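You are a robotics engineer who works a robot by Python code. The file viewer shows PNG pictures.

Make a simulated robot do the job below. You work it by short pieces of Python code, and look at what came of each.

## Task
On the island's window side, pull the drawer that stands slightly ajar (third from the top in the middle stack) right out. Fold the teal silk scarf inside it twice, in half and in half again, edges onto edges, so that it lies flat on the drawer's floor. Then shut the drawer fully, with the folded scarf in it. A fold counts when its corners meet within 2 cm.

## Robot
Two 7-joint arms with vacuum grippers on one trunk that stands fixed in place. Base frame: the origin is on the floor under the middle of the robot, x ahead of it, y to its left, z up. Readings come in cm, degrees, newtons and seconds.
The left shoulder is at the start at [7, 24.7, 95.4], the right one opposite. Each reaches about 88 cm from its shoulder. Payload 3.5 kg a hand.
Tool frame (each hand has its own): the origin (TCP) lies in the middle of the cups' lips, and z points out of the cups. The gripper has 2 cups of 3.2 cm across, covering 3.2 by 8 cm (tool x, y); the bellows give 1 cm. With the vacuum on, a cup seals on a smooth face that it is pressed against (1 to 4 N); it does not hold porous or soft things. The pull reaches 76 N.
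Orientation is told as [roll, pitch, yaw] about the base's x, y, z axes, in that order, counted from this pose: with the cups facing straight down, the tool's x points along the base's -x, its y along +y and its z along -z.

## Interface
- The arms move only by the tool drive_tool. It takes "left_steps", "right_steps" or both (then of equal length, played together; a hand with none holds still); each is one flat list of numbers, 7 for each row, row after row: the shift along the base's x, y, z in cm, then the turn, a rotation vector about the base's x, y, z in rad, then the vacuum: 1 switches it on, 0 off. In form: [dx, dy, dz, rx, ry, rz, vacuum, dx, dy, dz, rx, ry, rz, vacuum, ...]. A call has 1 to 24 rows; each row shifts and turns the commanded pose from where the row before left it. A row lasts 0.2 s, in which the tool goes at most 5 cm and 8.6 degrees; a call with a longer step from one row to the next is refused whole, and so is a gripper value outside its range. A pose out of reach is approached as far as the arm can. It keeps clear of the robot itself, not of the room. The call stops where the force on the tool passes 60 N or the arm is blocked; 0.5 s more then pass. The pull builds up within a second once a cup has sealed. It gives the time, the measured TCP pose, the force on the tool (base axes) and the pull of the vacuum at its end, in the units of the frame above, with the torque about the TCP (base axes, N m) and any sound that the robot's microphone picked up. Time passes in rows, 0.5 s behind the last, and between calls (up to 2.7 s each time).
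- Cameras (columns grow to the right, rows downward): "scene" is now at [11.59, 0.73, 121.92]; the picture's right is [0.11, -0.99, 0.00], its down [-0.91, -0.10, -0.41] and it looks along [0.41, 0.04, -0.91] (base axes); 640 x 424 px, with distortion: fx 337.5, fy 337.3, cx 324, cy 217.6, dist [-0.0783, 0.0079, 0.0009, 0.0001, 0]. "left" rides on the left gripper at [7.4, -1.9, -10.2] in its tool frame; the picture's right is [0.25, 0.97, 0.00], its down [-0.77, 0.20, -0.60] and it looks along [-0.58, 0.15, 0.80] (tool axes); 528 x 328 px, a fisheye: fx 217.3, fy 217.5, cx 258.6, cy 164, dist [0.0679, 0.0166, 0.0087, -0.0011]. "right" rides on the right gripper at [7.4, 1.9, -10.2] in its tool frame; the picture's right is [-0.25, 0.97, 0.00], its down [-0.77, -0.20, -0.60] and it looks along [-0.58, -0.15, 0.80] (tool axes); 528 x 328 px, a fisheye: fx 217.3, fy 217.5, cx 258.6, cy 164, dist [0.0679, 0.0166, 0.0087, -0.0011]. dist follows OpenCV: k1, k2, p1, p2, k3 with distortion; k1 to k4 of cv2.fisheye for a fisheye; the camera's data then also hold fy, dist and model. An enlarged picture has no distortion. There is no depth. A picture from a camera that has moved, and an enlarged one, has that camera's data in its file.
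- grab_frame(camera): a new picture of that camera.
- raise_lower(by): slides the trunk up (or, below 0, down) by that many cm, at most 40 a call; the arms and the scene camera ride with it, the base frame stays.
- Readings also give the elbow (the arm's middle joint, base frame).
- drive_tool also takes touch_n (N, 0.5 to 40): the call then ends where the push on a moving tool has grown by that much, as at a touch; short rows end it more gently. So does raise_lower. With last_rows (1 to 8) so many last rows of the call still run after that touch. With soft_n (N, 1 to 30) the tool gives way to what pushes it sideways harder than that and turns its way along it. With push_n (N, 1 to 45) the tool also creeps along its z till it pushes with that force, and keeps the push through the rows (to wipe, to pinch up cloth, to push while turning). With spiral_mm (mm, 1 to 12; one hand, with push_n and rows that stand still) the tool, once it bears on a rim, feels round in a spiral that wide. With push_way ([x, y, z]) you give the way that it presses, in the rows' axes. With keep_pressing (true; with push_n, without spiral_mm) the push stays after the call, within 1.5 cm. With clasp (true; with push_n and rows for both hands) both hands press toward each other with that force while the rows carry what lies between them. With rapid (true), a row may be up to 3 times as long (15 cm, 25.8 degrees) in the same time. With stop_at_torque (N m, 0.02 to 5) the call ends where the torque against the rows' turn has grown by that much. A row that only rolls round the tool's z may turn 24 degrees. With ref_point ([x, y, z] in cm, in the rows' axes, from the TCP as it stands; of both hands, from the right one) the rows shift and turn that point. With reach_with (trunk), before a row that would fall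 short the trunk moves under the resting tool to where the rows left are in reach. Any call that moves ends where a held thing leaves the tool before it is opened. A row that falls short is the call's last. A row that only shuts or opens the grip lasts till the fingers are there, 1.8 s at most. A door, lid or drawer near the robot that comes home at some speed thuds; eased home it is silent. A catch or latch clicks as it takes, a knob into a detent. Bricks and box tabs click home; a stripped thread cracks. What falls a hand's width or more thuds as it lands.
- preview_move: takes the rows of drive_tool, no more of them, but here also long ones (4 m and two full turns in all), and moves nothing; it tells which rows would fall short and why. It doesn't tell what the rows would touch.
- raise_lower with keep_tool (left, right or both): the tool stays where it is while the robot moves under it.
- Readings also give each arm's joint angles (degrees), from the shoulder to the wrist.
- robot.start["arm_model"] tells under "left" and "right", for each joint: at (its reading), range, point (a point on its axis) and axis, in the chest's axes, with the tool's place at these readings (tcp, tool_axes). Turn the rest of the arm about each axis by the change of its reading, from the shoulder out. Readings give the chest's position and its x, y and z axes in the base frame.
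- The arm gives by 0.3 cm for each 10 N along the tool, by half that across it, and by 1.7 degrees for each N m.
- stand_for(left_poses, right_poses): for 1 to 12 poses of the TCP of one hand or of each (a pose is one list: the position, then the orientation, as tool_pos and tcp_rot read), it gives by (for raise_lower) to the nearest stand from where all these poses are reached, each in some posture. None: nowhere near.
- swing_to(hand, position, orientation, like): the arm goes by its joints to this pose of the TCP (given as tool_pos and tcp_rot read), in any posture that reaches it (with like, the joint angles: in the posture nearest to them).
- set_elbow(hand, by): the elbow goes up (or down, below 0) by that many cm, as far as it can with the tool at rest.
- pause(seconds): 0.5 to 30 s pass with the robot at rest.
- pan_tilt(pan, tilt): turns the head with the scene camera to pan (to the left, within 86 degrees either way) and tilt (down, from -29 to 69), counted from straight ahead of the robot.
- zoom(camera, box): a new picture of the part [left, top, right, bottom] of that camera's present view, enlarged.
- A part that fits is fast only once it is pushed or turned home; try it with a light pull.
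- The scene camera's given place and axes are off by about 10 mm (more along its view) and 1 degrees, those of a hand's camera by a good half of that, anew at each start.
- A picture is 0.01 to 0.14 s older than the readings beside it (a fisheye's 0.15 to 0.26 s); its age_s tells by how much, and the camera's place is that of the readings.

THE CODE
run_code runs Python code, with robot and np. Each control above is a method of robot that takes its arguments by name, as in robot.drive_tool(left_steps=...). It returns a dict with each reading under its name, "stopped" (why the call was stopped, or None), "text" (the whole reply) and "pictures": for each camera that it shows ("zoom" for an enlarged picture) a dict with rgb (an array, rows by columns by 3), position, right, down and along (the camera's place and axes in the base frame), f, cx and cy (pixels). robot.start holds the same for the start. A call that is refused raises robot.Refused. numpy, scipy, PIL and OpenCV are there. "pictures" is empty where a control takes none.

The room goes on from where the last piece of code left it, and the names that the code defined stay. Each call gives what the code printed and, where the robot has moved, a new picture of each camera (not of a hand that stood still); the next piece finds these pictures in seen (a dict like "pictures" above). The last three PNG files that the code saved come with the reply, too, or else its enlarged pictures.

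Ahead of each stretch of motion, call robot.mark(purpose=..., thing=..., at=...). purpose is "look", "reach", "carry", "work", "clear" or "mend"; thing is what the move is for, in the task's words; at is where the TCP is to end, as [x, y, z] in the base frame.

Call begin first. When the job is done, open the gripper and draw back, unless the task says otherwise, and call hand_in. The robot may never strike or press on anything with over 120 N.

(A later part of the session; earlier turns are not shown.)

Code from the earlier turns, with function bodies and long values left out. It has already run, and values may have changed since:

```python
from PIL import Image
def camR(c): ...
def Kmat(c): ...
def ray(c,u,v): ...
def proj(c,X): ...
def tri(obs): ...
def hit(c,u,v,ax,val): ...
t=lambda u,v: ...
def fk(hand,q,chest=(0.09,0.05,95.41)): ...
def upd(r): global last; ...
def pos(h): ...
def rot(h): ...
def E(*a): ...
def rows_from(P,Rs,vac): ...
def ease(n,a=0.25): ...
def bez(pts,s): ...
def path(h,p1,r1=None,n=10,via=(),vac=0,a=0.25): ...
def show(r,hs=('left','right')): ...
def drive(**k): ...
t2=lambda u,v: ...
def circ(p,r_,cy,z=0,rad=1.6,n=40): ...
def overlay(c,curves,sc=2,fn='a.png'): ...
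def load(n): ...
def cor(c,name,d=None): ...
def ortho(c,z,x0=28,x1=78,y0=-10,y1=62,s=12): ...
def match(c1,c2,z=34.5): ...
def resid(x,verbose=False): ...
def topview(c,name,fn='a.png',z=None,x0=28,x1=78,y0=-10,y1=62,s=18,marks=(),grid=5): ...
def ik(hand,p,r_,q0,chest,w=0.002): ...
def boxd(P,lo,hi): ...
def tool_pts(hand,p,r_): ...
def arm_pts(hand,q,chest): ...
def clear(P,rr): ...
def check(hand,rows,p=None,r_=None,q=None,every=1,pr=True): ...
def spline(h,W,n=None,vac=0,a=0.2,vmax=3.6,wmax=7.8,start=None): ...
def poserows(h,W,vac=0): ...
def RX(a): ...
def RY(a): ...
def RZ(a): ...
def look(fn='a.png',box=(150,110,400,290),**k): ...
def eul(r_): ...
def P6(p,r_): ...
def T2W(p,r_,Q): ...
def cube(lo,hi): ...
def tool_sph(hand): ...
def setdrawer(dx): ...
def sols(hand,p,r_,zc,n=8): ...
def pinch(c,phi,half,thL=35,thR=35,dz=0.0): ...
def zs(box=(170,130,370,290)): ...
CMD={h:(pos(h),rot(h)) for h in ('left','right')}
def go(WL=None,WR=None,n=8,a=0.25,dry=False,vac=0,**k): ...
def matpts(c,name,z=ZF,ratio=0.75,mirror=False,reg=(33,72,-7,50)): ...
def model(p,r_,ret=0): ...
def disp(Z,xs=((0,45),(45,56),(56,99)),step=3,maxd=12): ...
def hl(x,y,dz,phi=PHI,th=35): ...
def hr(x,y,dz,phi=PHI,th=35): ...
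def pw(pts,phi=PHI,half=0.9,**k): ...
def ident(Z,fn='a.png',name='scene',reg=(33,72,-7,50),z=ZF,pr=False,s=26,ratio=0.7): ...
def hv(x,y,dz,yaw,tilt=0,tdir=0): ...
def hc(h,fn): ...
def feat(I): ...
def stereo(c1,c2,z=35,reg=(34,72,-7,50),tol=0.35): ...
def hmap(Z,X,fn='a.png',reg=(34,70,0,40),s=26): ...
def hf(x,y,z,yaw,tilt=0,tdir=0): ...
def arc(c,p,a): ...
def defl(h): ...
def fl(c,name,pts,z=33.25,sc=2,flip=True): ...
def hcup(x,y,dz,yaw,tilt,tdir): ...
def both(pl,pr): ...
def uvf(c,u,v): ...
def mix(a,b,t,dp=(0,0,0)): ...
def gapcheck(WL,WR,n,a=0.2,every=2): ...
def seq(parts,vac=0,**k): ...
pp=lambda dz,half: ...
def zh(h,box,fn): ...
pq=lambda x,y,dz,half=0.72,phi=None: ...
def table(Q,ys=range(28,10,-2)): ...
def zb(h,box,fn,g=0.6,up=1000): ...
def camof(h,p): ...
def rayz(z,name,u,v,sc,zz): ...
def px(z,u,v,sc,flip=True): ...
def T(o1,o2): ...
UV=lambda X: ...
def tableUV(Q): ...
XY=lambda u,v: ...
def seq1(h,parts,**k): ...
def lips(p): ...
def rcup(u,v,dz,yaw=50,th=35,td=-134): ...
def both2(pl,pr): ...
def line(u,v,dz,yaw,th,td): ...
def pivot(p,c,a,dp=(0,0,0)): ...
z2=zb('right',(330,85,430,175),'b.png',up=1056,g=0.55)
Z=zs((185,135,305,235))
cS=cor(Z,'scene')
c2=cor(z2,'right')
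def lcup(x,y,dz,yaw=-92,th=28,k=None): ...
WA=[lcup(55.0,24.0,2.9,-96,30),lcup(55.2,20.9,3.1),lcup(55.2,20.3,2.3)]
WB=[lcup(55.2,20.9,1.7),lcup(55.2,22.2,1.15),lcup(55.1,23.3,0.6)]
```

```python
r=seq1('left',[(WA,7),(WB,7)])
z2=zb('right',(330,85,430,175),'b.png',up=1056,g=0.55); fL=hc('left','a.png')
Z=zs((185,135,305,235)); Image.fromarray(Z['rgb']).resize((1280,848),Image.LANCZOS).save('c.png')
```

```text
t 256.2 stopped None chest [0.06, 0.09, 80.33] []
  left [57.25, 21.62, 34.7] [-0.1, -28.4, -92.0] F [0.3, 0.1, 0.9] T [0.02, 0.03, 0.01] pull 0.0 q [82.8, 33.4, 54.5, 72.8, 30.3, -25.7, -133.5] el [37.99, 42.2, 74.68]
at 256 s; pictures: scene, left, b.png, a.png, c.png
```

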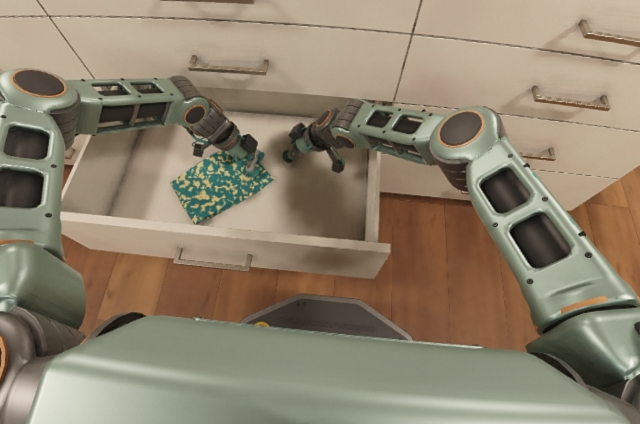

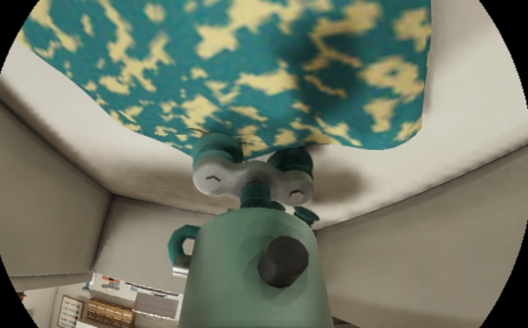

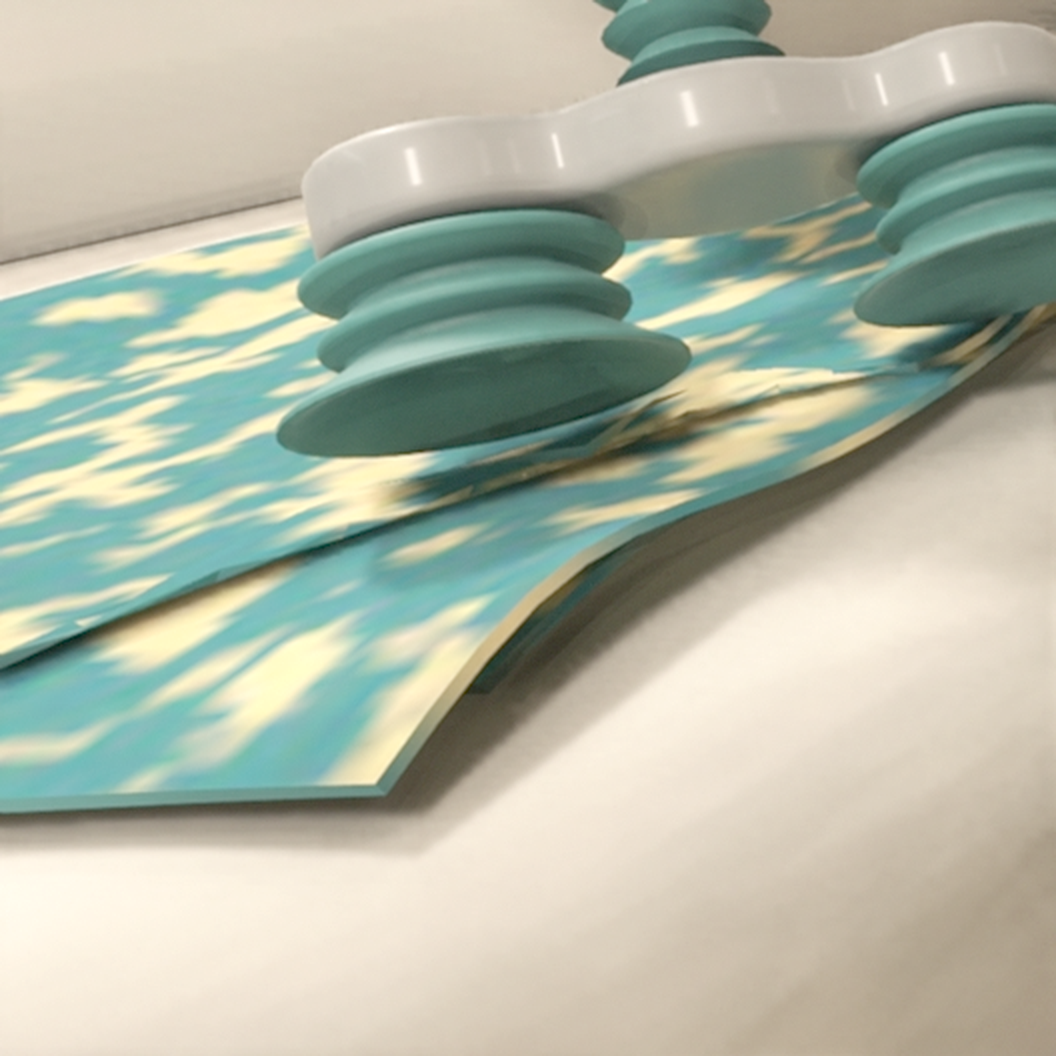

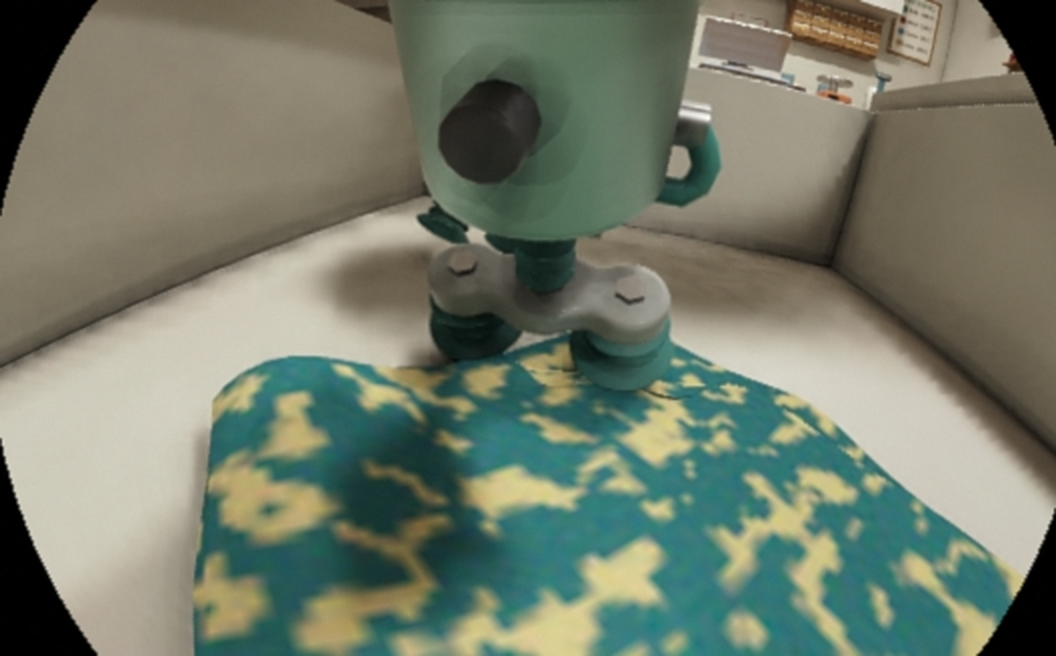

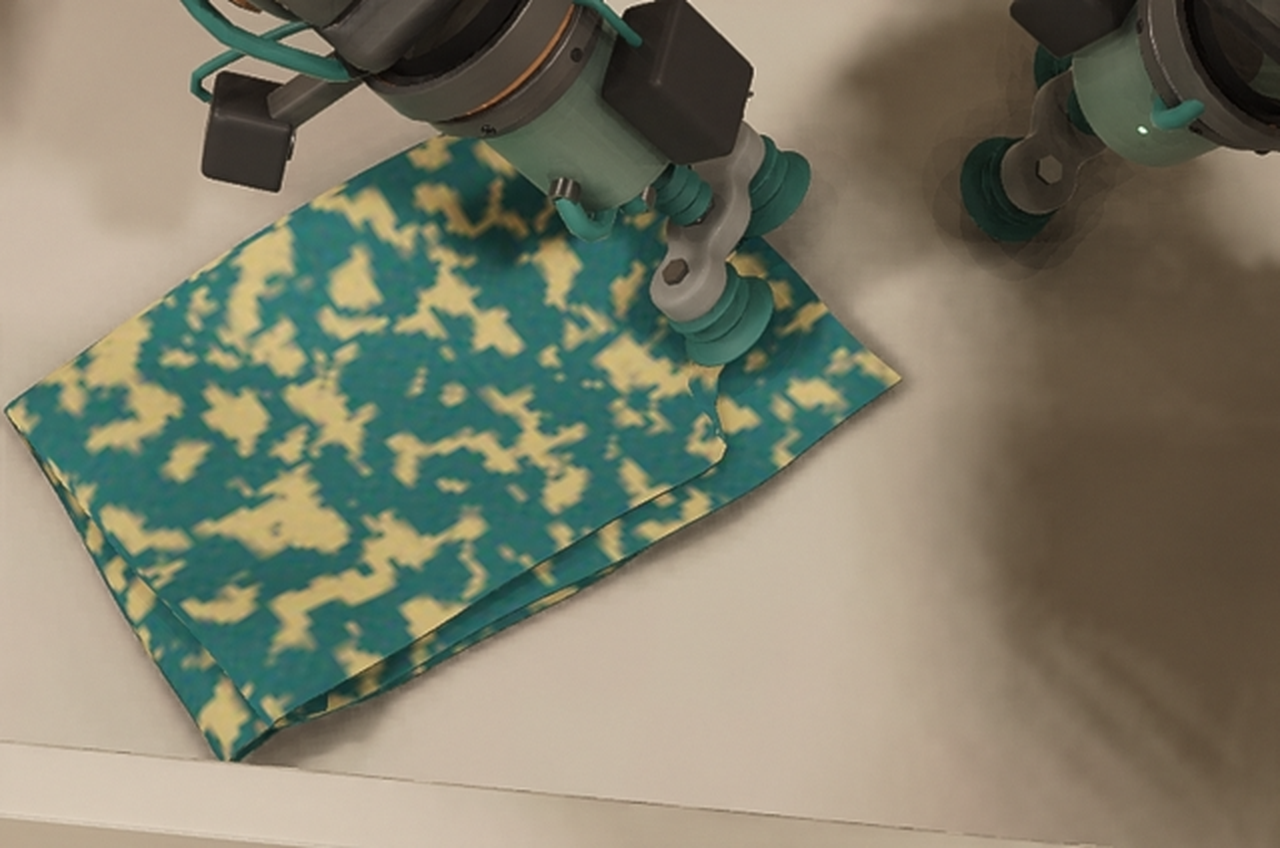

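```python
for zz in (33.35,33.5,33.7): print(zz,'low corner',UV(rayz(z2,'right',490,690,2,zz)),'BR',UV(rayz(z2,'right',385,795,2,zz)))
z3=zb('right',(350,105,410,160),'a.png',up=1056,g=0.5); z4=zb('left',(165,105,285,175),'b.png',up=1056,g=0.65)
Z3=zs((238,160,278,195)); Image.fromarray(Z3['rgb']).resize((1280,848),Image.LANCZOS).save('c.png')
```

```text
33.35 low corner [20.7 14.1  0.1] BR [21.3 15.4  0.1]
33.5 low corner [21.1 14.3  0.2] BR [21.6 15.6  0.2]
33.7 low corner [21.5 14.6  0.4] BR [22.  15.8  0.4]
at 256 s; pictures: a.png, b.png, c.png
```

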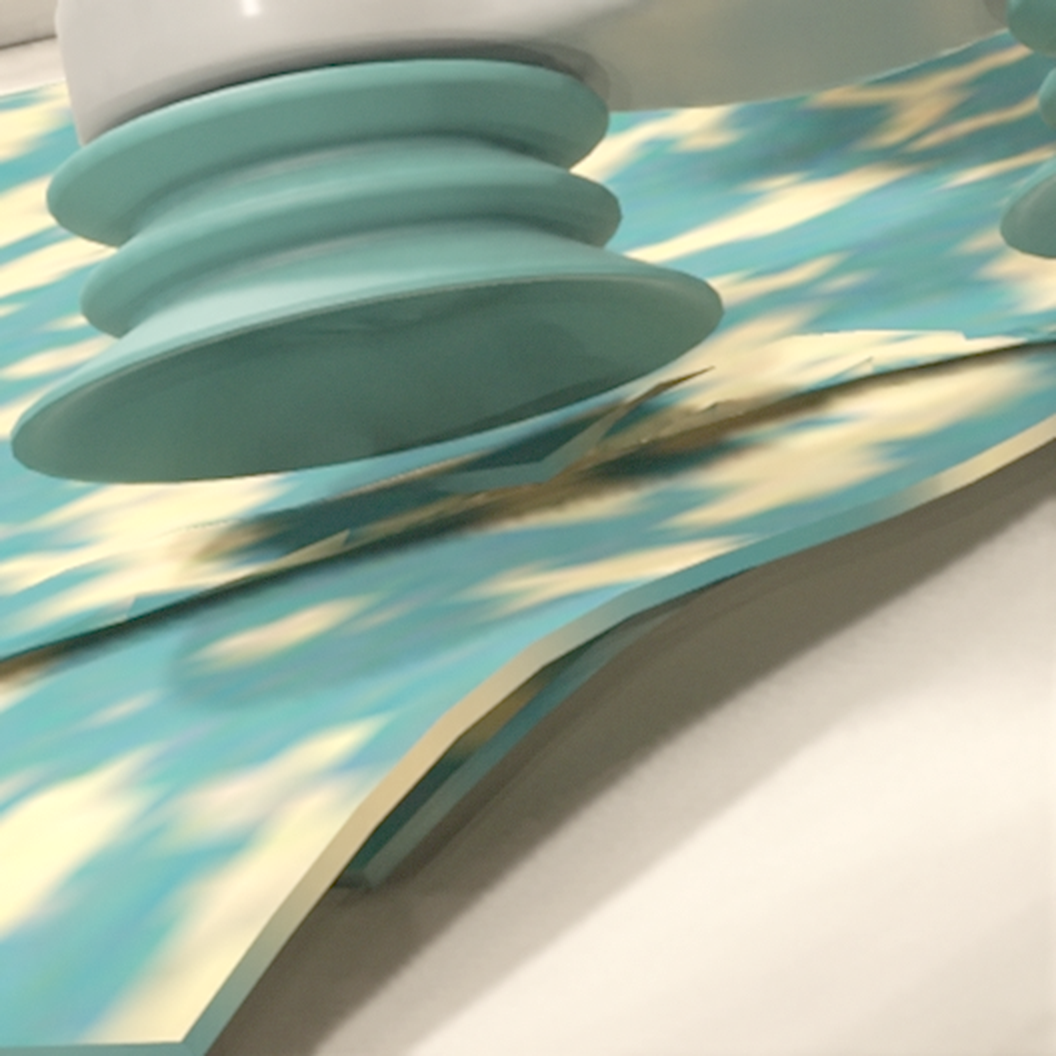

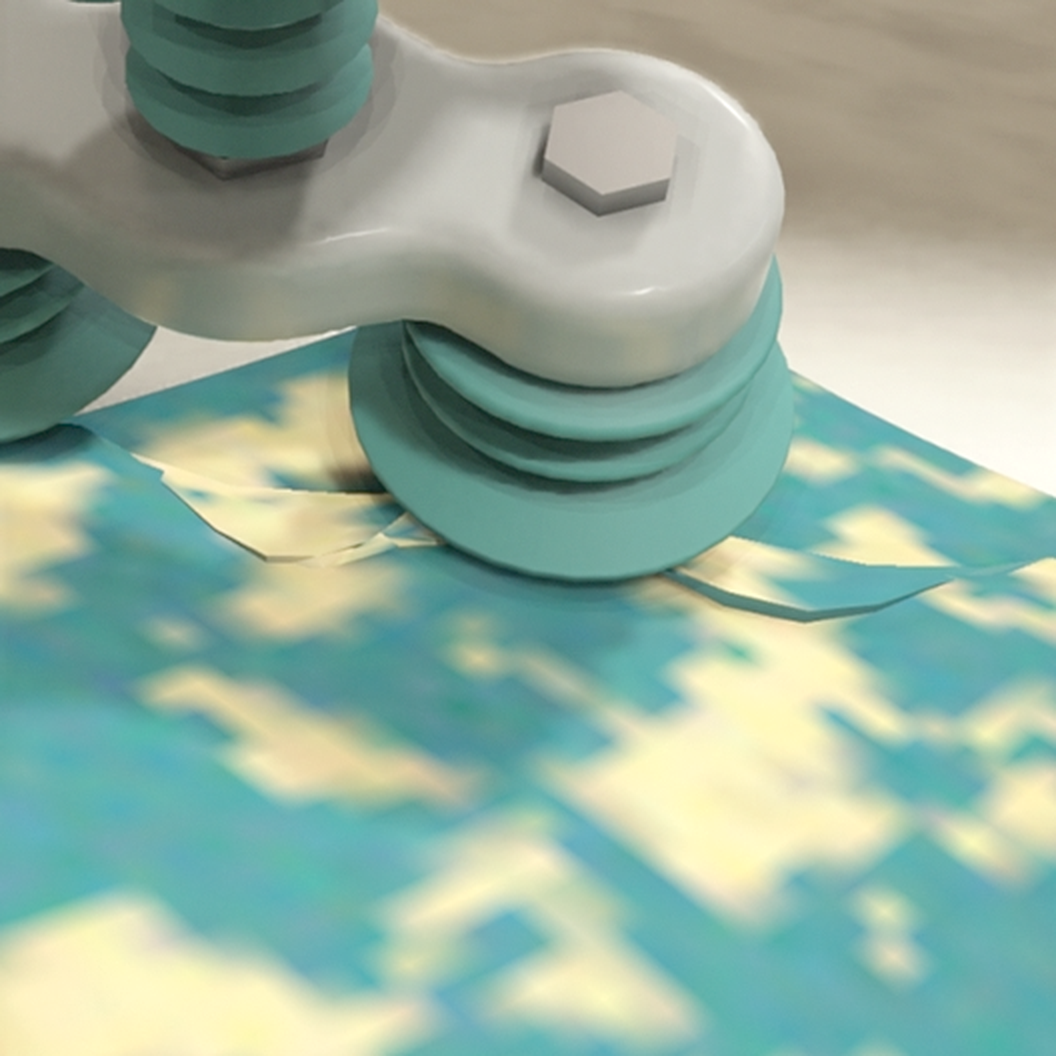

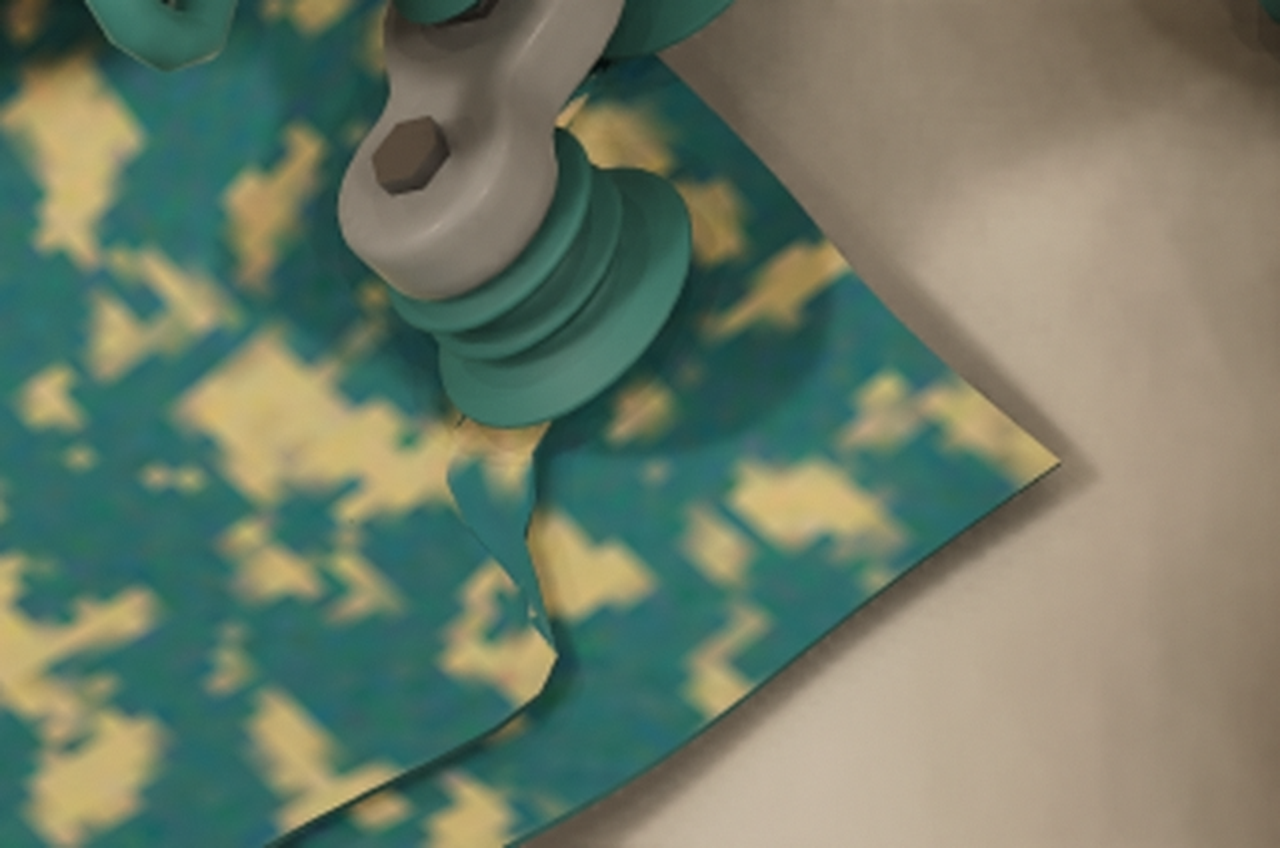

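```python
r=go([lcup(55.1,23.1,1.4),lcup(55.1,22.4,2.4)],None,n=5,a=0.3)
z3=zb('right',(340,100,420,170),'a.png',up=1056,g=0.5); z4=zb('left',(165,75,315,175),'b.png',up=1056,g=0.65)
Z3=zs((238,160,278,195)); Image.fromarray(Z3['rgb']).resize((1280,848),Image.LANCZOS).save('c.png')
```

```text
t 257.7 stopped None chest [-0.02, -0.05, 80.42] []
  left [57.28, 20.73, 36.36] [-0.1, -28.4, -92.0] F [-0.4, 0.3, -0.3] T [0.01, 0.01, 0.02] pull 0.0 q [83.8, 34.1, 57.1, 75.1, 33.3, -24.3, -133.3] el [37.68, 42.38, 75.18]
at 258 s; pictures: scene, left, a.png, b.png, c.png
```

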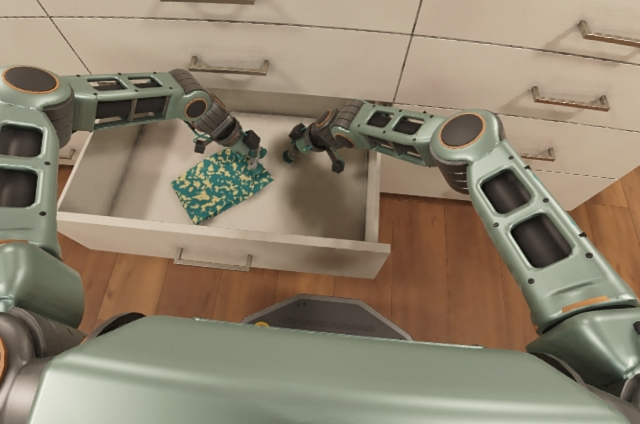

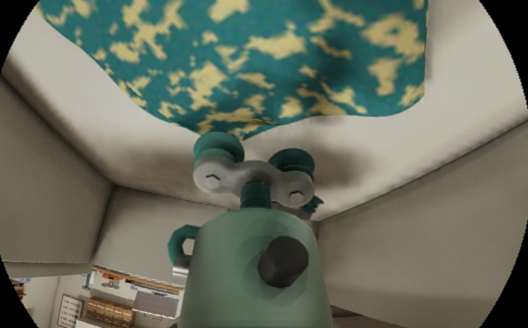

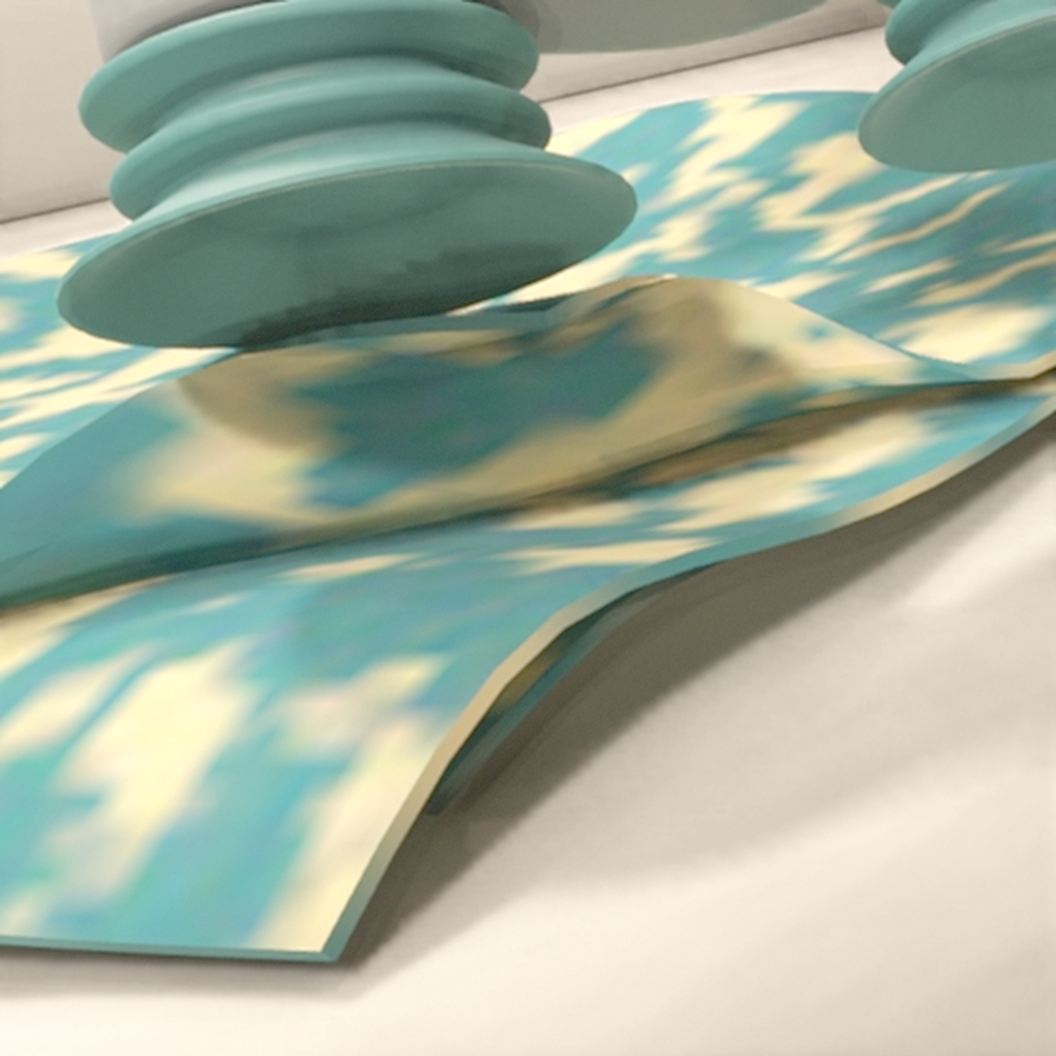

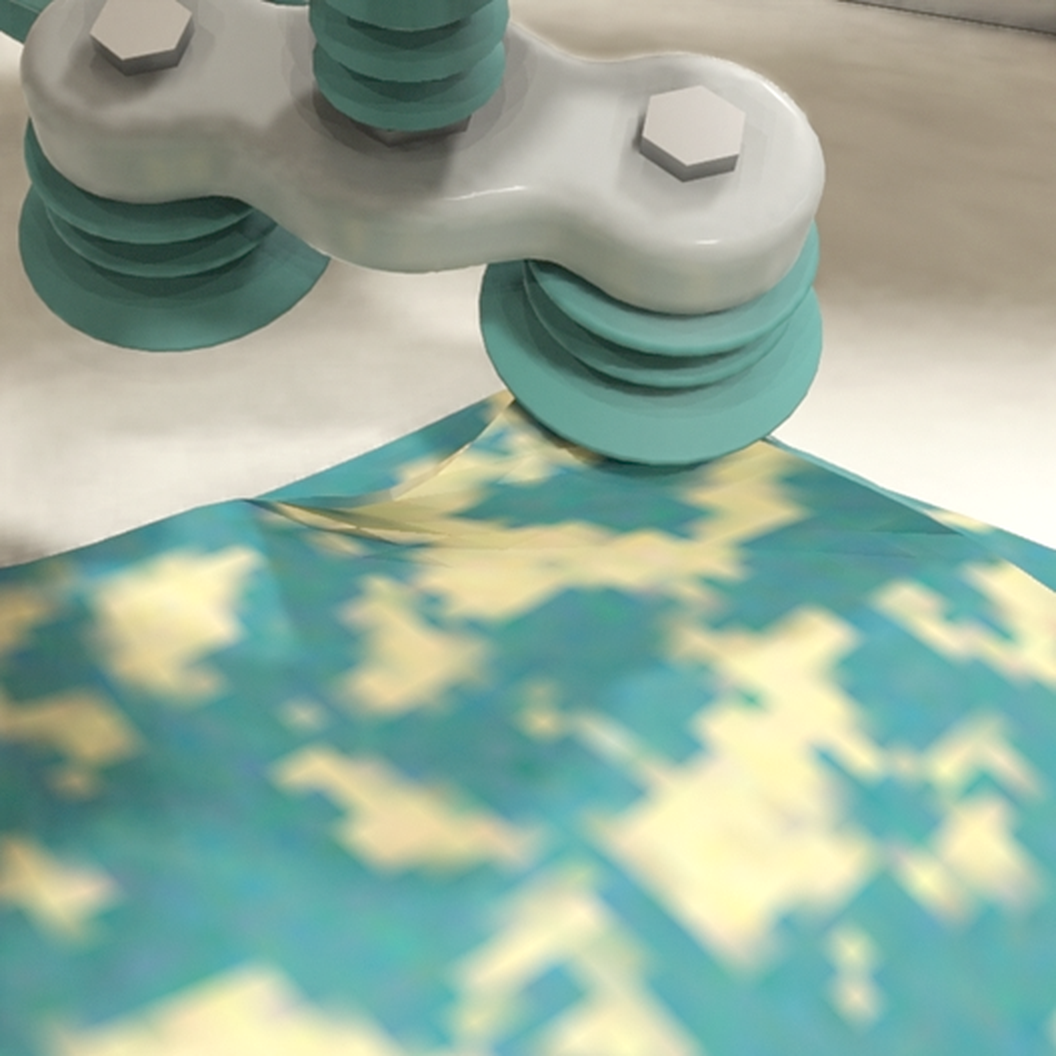

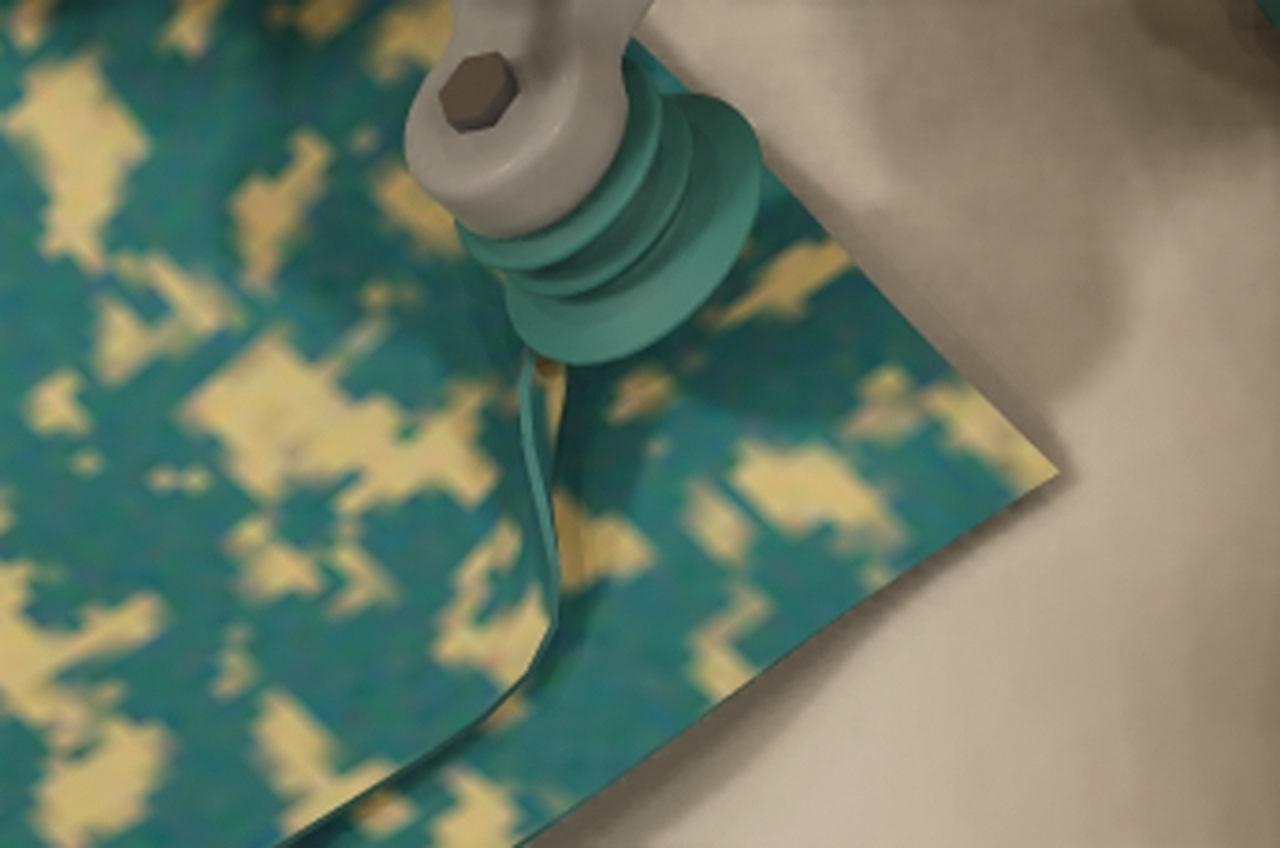

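```python
r=go([lcup(55.0,21.4,2.8),lcup(54.6,20.8,4.2)],None,n=5,a=0.3)
z3=zb('right',(340,95,420,170),'a.png',up=1056,g=0.5); z4=zb('left',(165,55,315,175),'b.png',up=1056,g=0.65)
Z3=zs((238,160,278,195)); Image.fromarray(Z3['rgb']).resize((1280,848),Image.LANCZOS).save('c.png')
```

```text
t 258.9 stopped None chest [-0.03, -0.05, 80.42] []
  left [56.75, 19.23, 38.05] [-0.1, -28.4, -92.0] F [-0.6, -0.2, -0.2] T [0.01, 0.0, -0.01] pull 0.2 q [85.9, 34.6, 57.6, 79.5, 34.2, -22.1, -130.6] el [37.68, 42.82, 76.83]
at 259 s; pictures: scene, left, a.png, b.png, c.png
```

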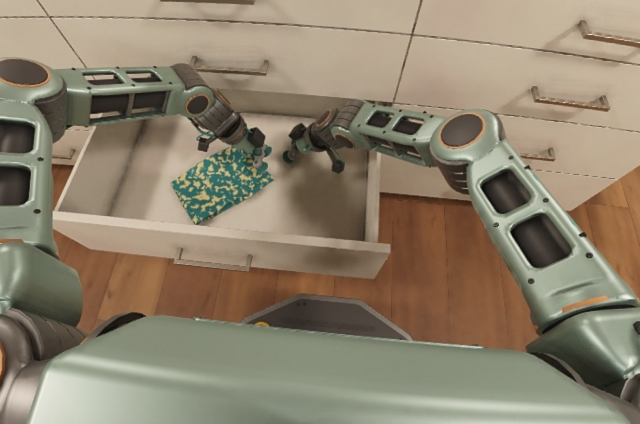

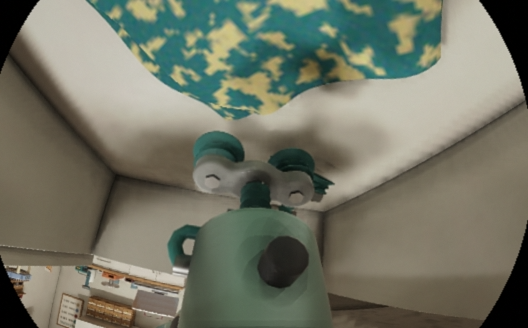

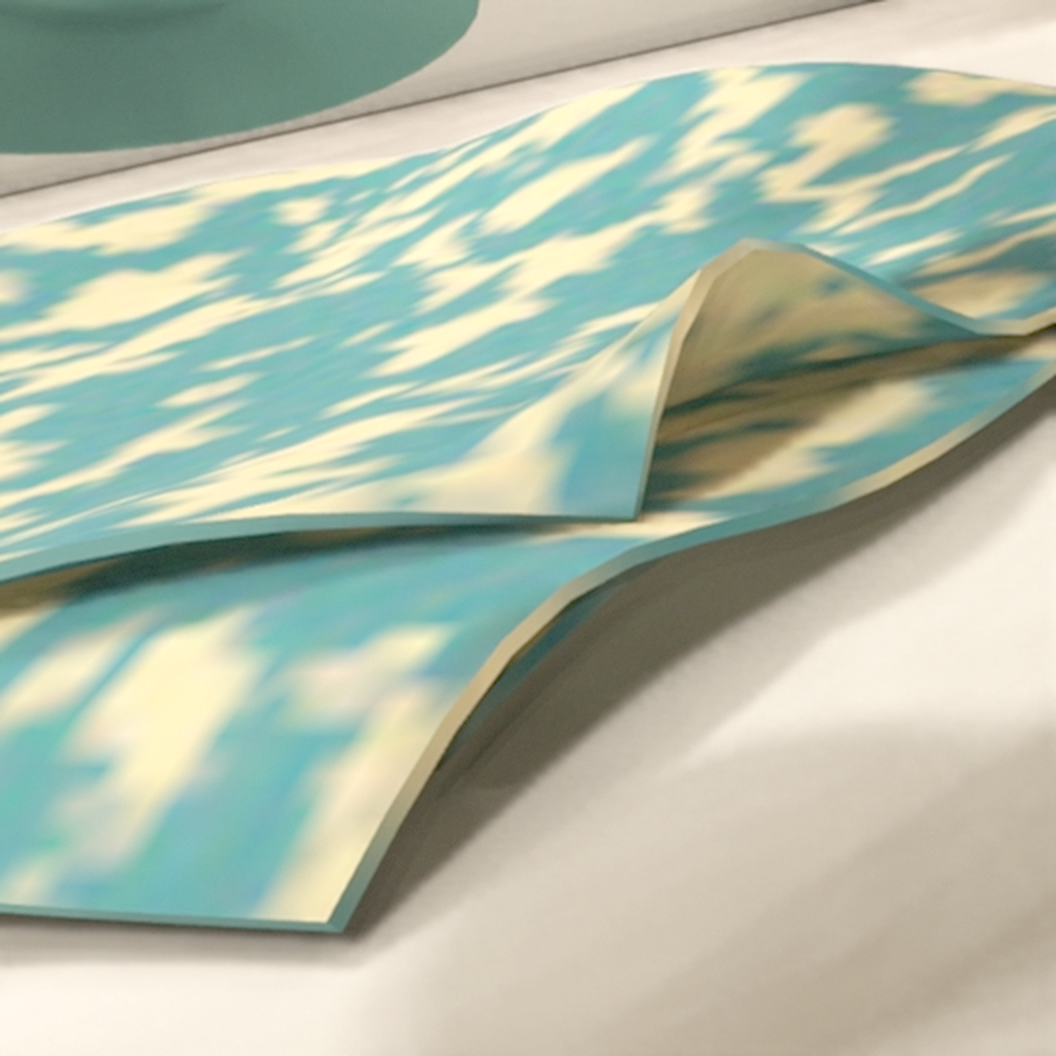

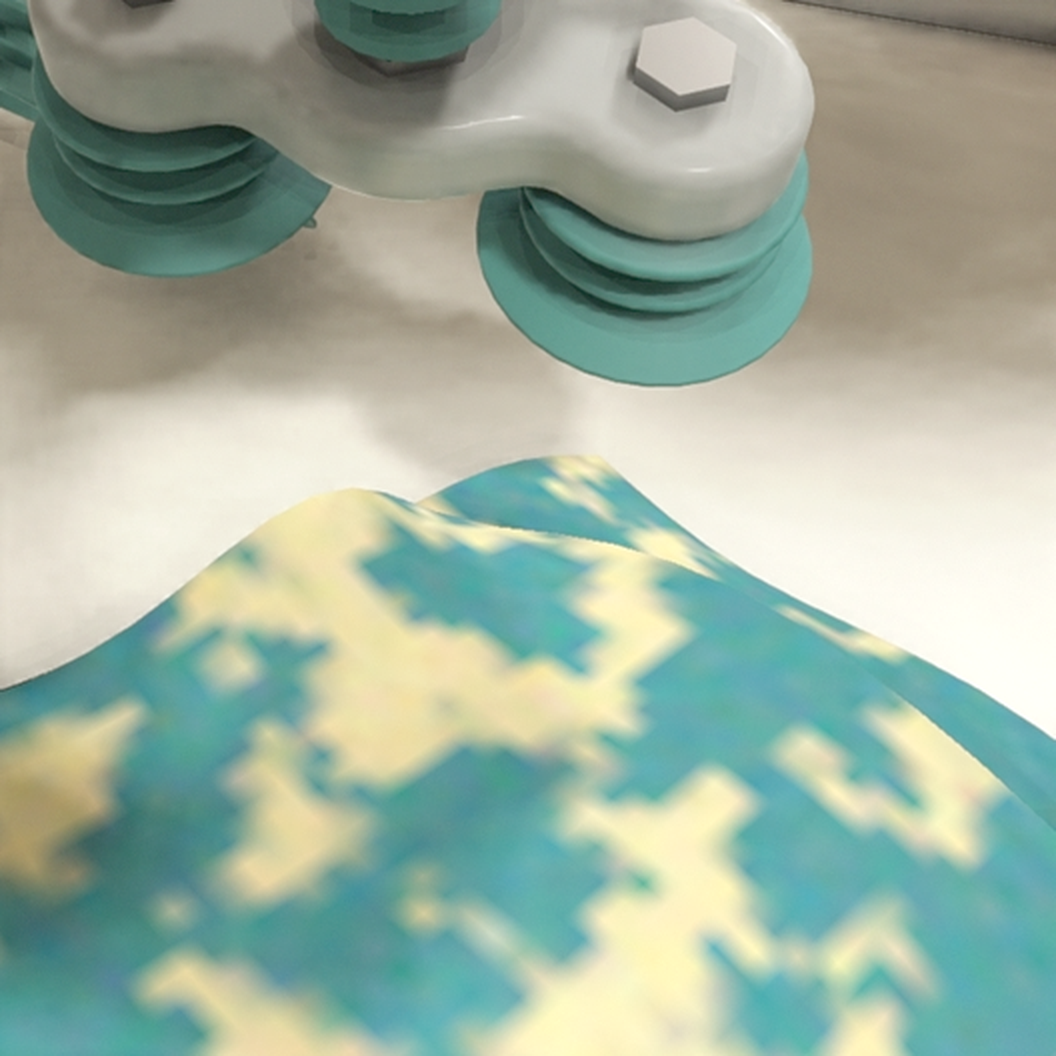

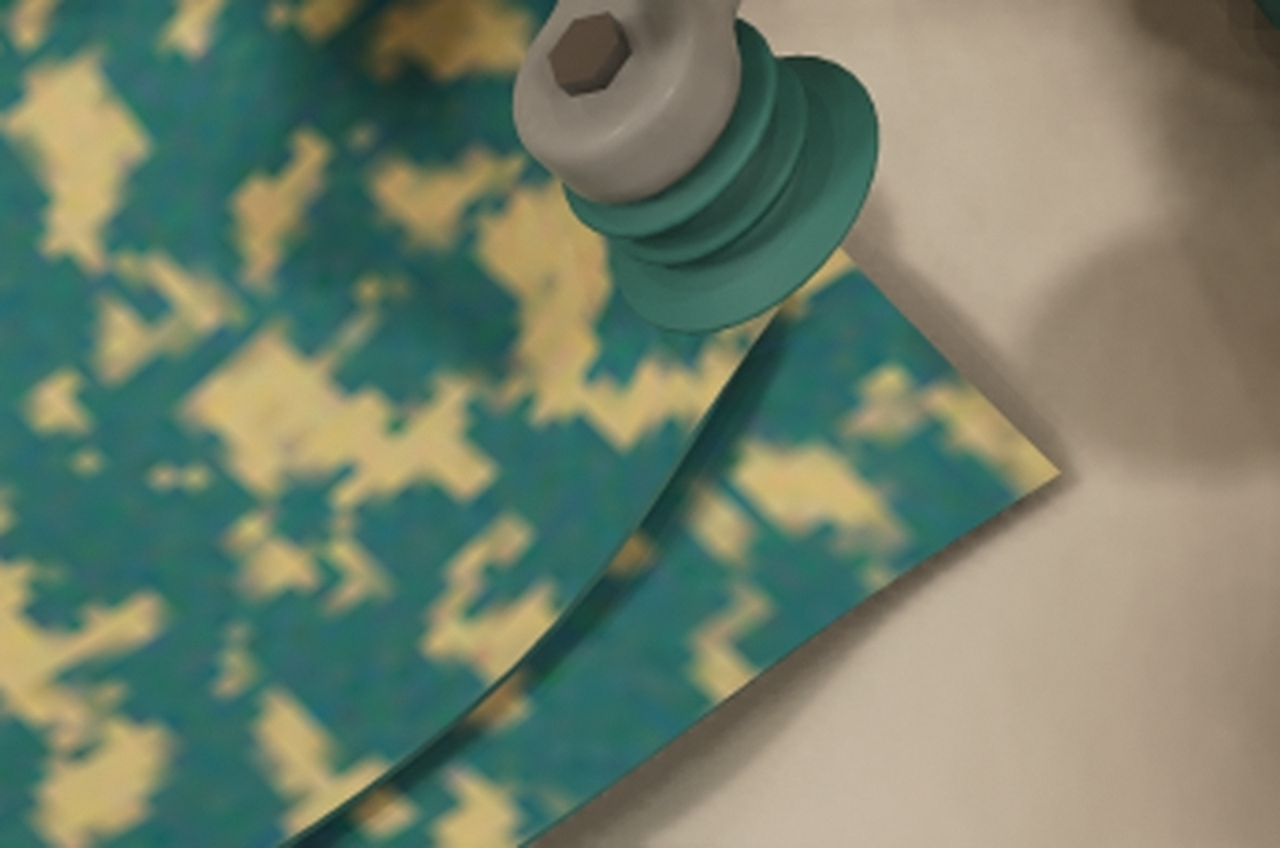

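```python
c3=cor(z3,'right'); cS=cor(Z3,'scene')
for zz in (34.0,34.3,34.6): print('tip',UV(rayz(z3,'right',640,517,2,zz)))
print('BR',UV(T((c3,*px(z3,343,930,2)),(cS,*px(Z3,1061,472,2,False)))[0]))
LPn=line(17.9,6.6,-0.35,-100,32,80); print([UV(q).tolist() for q in lips(LPn)])
RA=rcup(20.8,12.0,0.05,50,35,-134); RB=rcup(20.7,13.9,0.02,50,35,-134); both2(LPn,RA); both2(LPn,RB)
WLs=[line(18.0,6.9,3.0,-98,31,82),LPn]
WRs=[(np.array([61.5,14.8,37.6]),mix(CMD['right'],RA,0.3)[1]),rcup(21.0,12.7,3.0,50,35,-134),RA]
```

```text
tip [20.2 11.7  0.7]
tip [21.  12.3  1. ]
tip [21.7 12.9  1.3]
BR [22.  15.8  0.2]
[[19.8, 5.2, -0.2], [16.0, 8.0, -0.2]]
l [57.7 24.7 33.9] e0.0 q2 32 q7 -144 (2.7, 'h2', 13) | r [58.8 19.6 34.5] e0.0 q2 -17 q7 -70 (9.6, 'front', 9) | gap 2.4 (np.int64(1), np.int64(0))
l [57.7 24.7 33.9] e0.0 q2 32 q7 -144 (2.7, 'h2', 13) | r [57.3 18.3 34.4] e0.0 q2 -14 q7 -69 (9.4, 'wallR', 9) | gap 3.6 (np.int64(1), np.int64(0))
at 259 s; pictures: none, as the robot has not moved
```

```python
robot.mark(purpose='mend',thing='teal silk scarf (draw the top corner out flat)',at=list(RB[0]))
rl=list(spline('left',WLs,n=8,a=0.25,start=CMD['left']))+[0.]*7*8
rr=[0.]*7*4+list(spline('right',WRs,n=12,a=0.25,start=CMD['right']))
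r=drive(left_steps=rl,right_steps=rr); CMD['left']=LPn; CMD['right']=RA
z1=zb('right',(170,50,370,190),'a.png',up=1056,g=0.65)
```

```text
t 262.5 stopped None chest [-0.07, -0.07, 80.43] []
  left [57.47, 24.68, 33.98] [0.1, -31.9, -99.7] F [-1.2, -1.6, 5.2] T [0.07, -0.04, 0.0] pull 0.1 q [81.5, 32.4, 51.0, 64.1, 28.2, -37.9, -143.3] el [38.25, 41.82, 74.13]
  right [58.79, 19.34, 34.47] [-2.9, -34.8, 50.9] F [0.6, 0.1, 0.4] T [-0.03, 0.01, -0.02] pull 0.0 q [74.1, -17.7, 55.9, 48.7, 26.9, 9.4, -67.9] el [38.53, -11.51, 69.71]
at 262 s; pictures: scene, right, left, a.png
```

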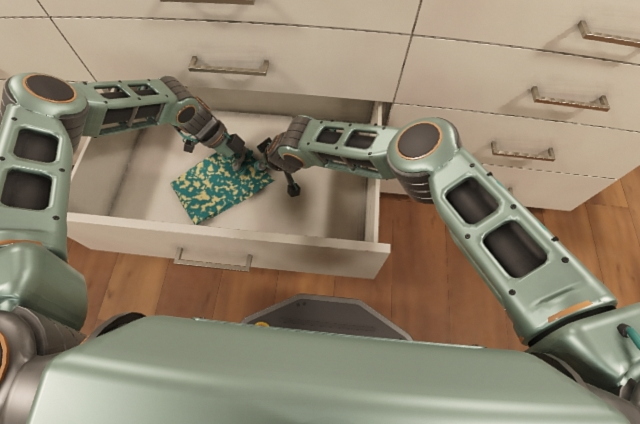

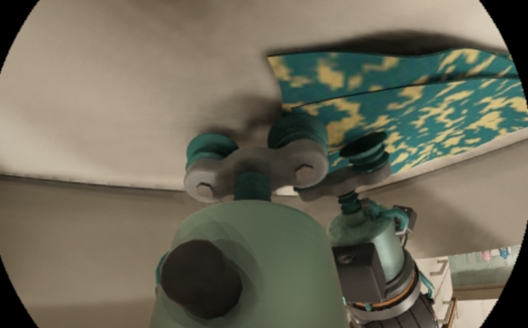

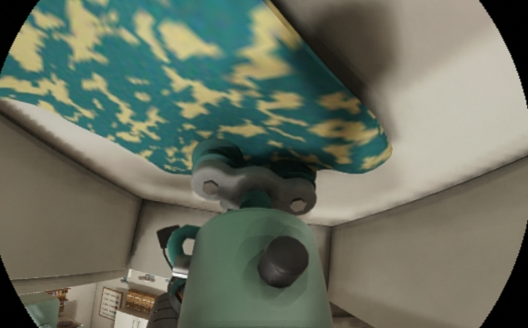

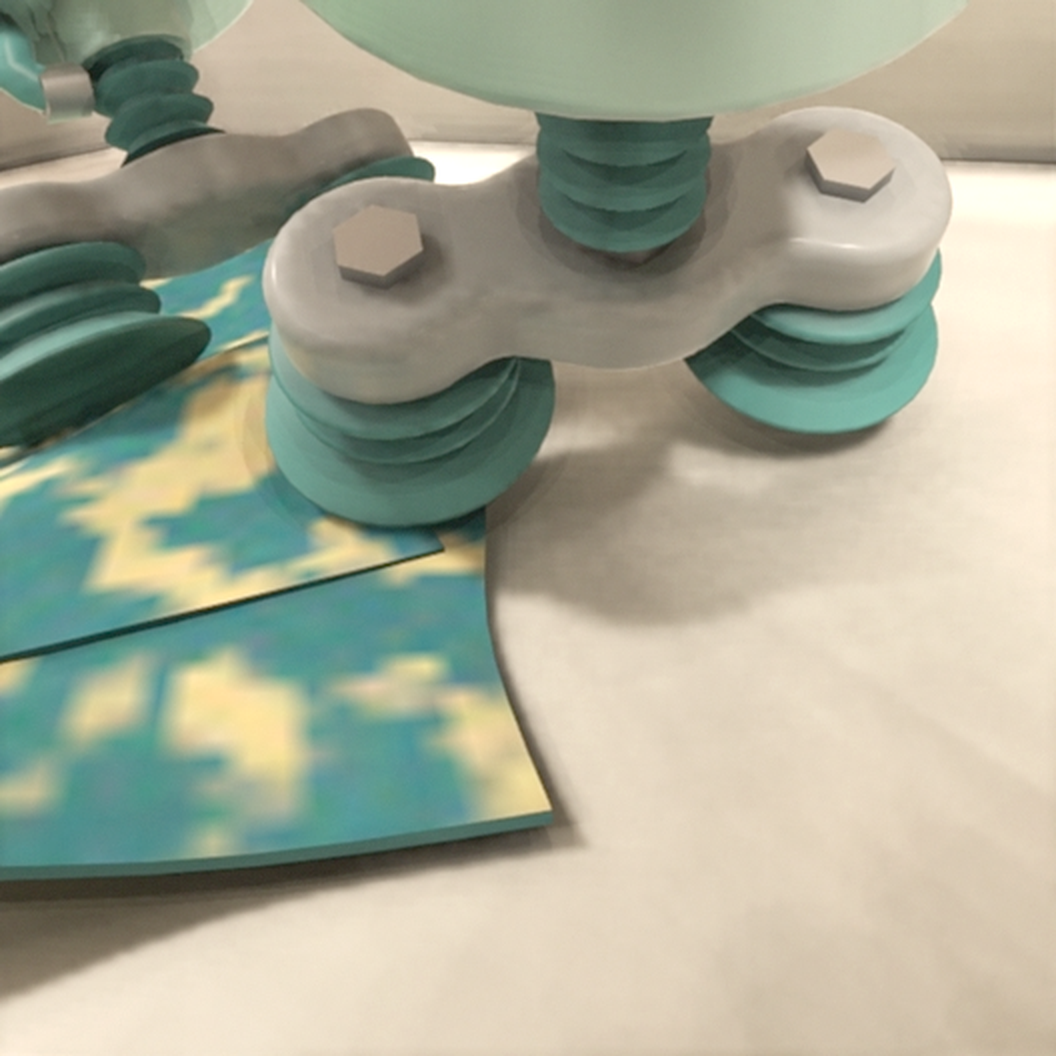

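```python
print([UV(rayz(z1,'right',*p,2,zz)).tolist() for p,zz in (((443,549),33.75),((550,815),33.7))])
RB=rcup(20.6,14.1,0.02,50,35,-134)
r=go(None,[RB],n=7,a=0.3)
z1=zb('right',(170,50,370,190),'a.png',up=1056,g=0.65)
```

```text
[[21.2, 13.1, 0.5], [22.0, 16.4, 0.4]]
t 264.0 stopped None chest [-0.07, -0.07, 80.39] []
  right [57.1, 18.27, 34.28] [-2.9, -34.8, 50.8] F [0.2, 0.0, 0.0] T [0.04, 0.02, -0.02] pull 0.0 q [74.9, -13.8, 57.9, 57.1, 27.5, 14.8, -67.7] el [39.6, -13.49, 69.99]
at 264 s; pictures: scene, right, a.png
```

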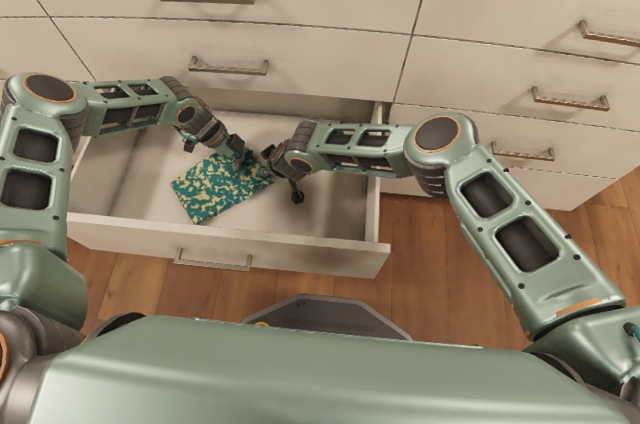

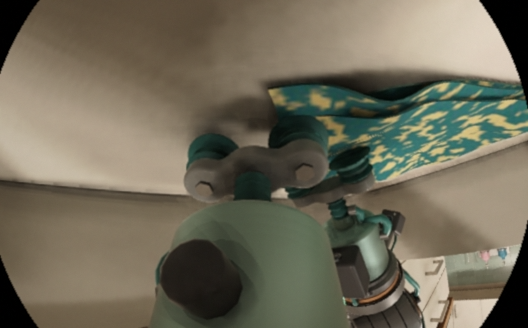

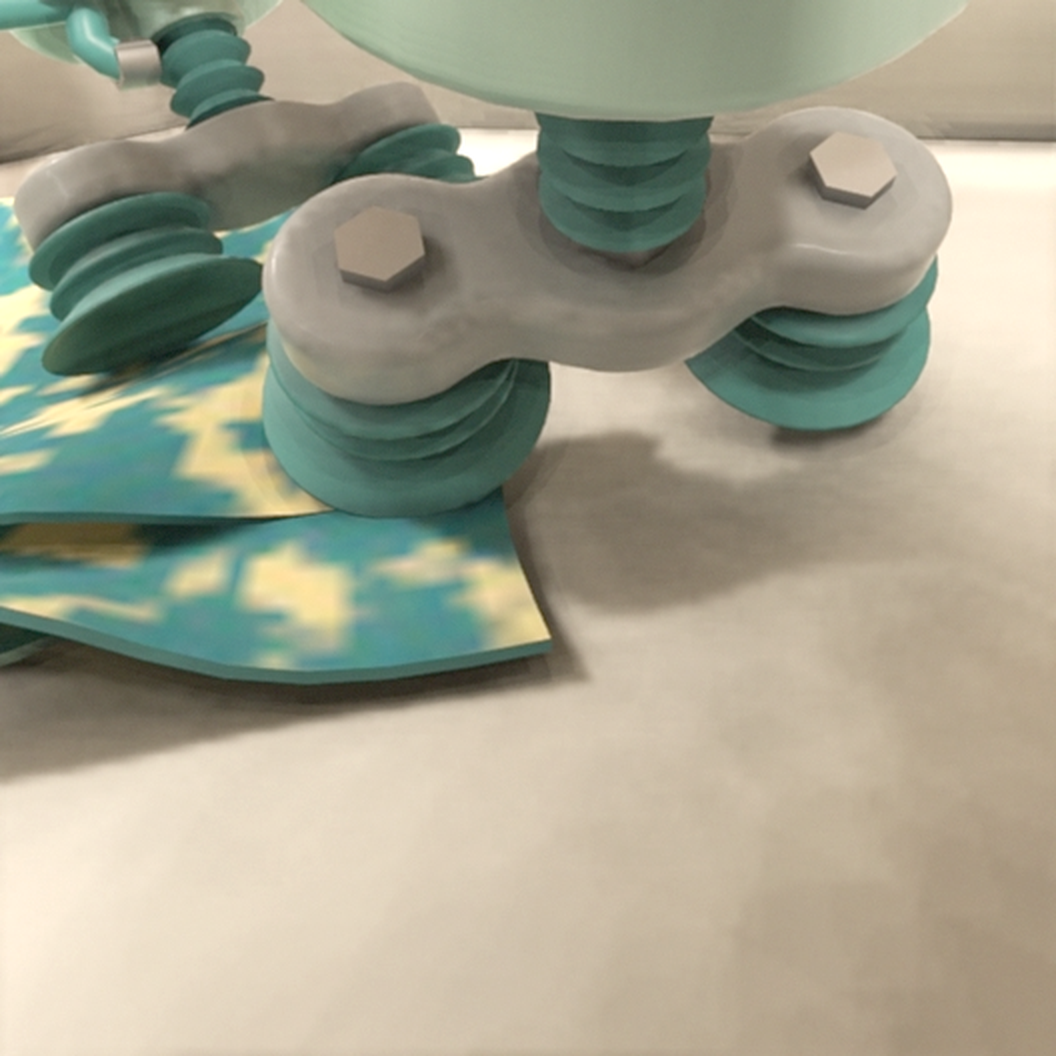

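```python
for zz in (33.6,33.8,34.0): print(zz,[UV(rayz(z1,'right',*p,2,zz)).tolist() for p in ((550,645),(330,513),(200,520),(300,680),(440,517))])
print([UV(q).tolist() for q in lips((pos('right'),rot('right')))])
z2=zb('right',(320,50,528,170),'b.png',up=1056,g=0.65)
Z=zs((185,135,305,235)); Image.fromarray(Z['rgb']).resize((1280,848),Image.LANCZOS).save('c.png')
fL=hc('left','a.png')
```

```text
33.6 [[21.8, 16.7, 0.3], [19.6, 14.0, 0.3], [18.2, 13.8, 0.3], [19.8, 16.7, 0.3], [20.8, 14.5, 0.3]]
33.8 [[21.8, 17.0, 0.5], [19.7, 14.4, 0.5], [18.4, 14.1, 0.5], [19.9, 16.9, 0.5], [20.9, 14.8, 0.5]]
34.0 [[21.8, 17.3, 0.7], [19.8, 14.8, 0.7], [18.5, 14.5, 0.7], [20.0, 17.2, 0.7], [20.9, 15.1, 0.7]]
[[20.6, 14.1, -0.0], [25.4, 13.7, 0.2]]
at 264 s; pictures: b.png, c.png, a.png
```

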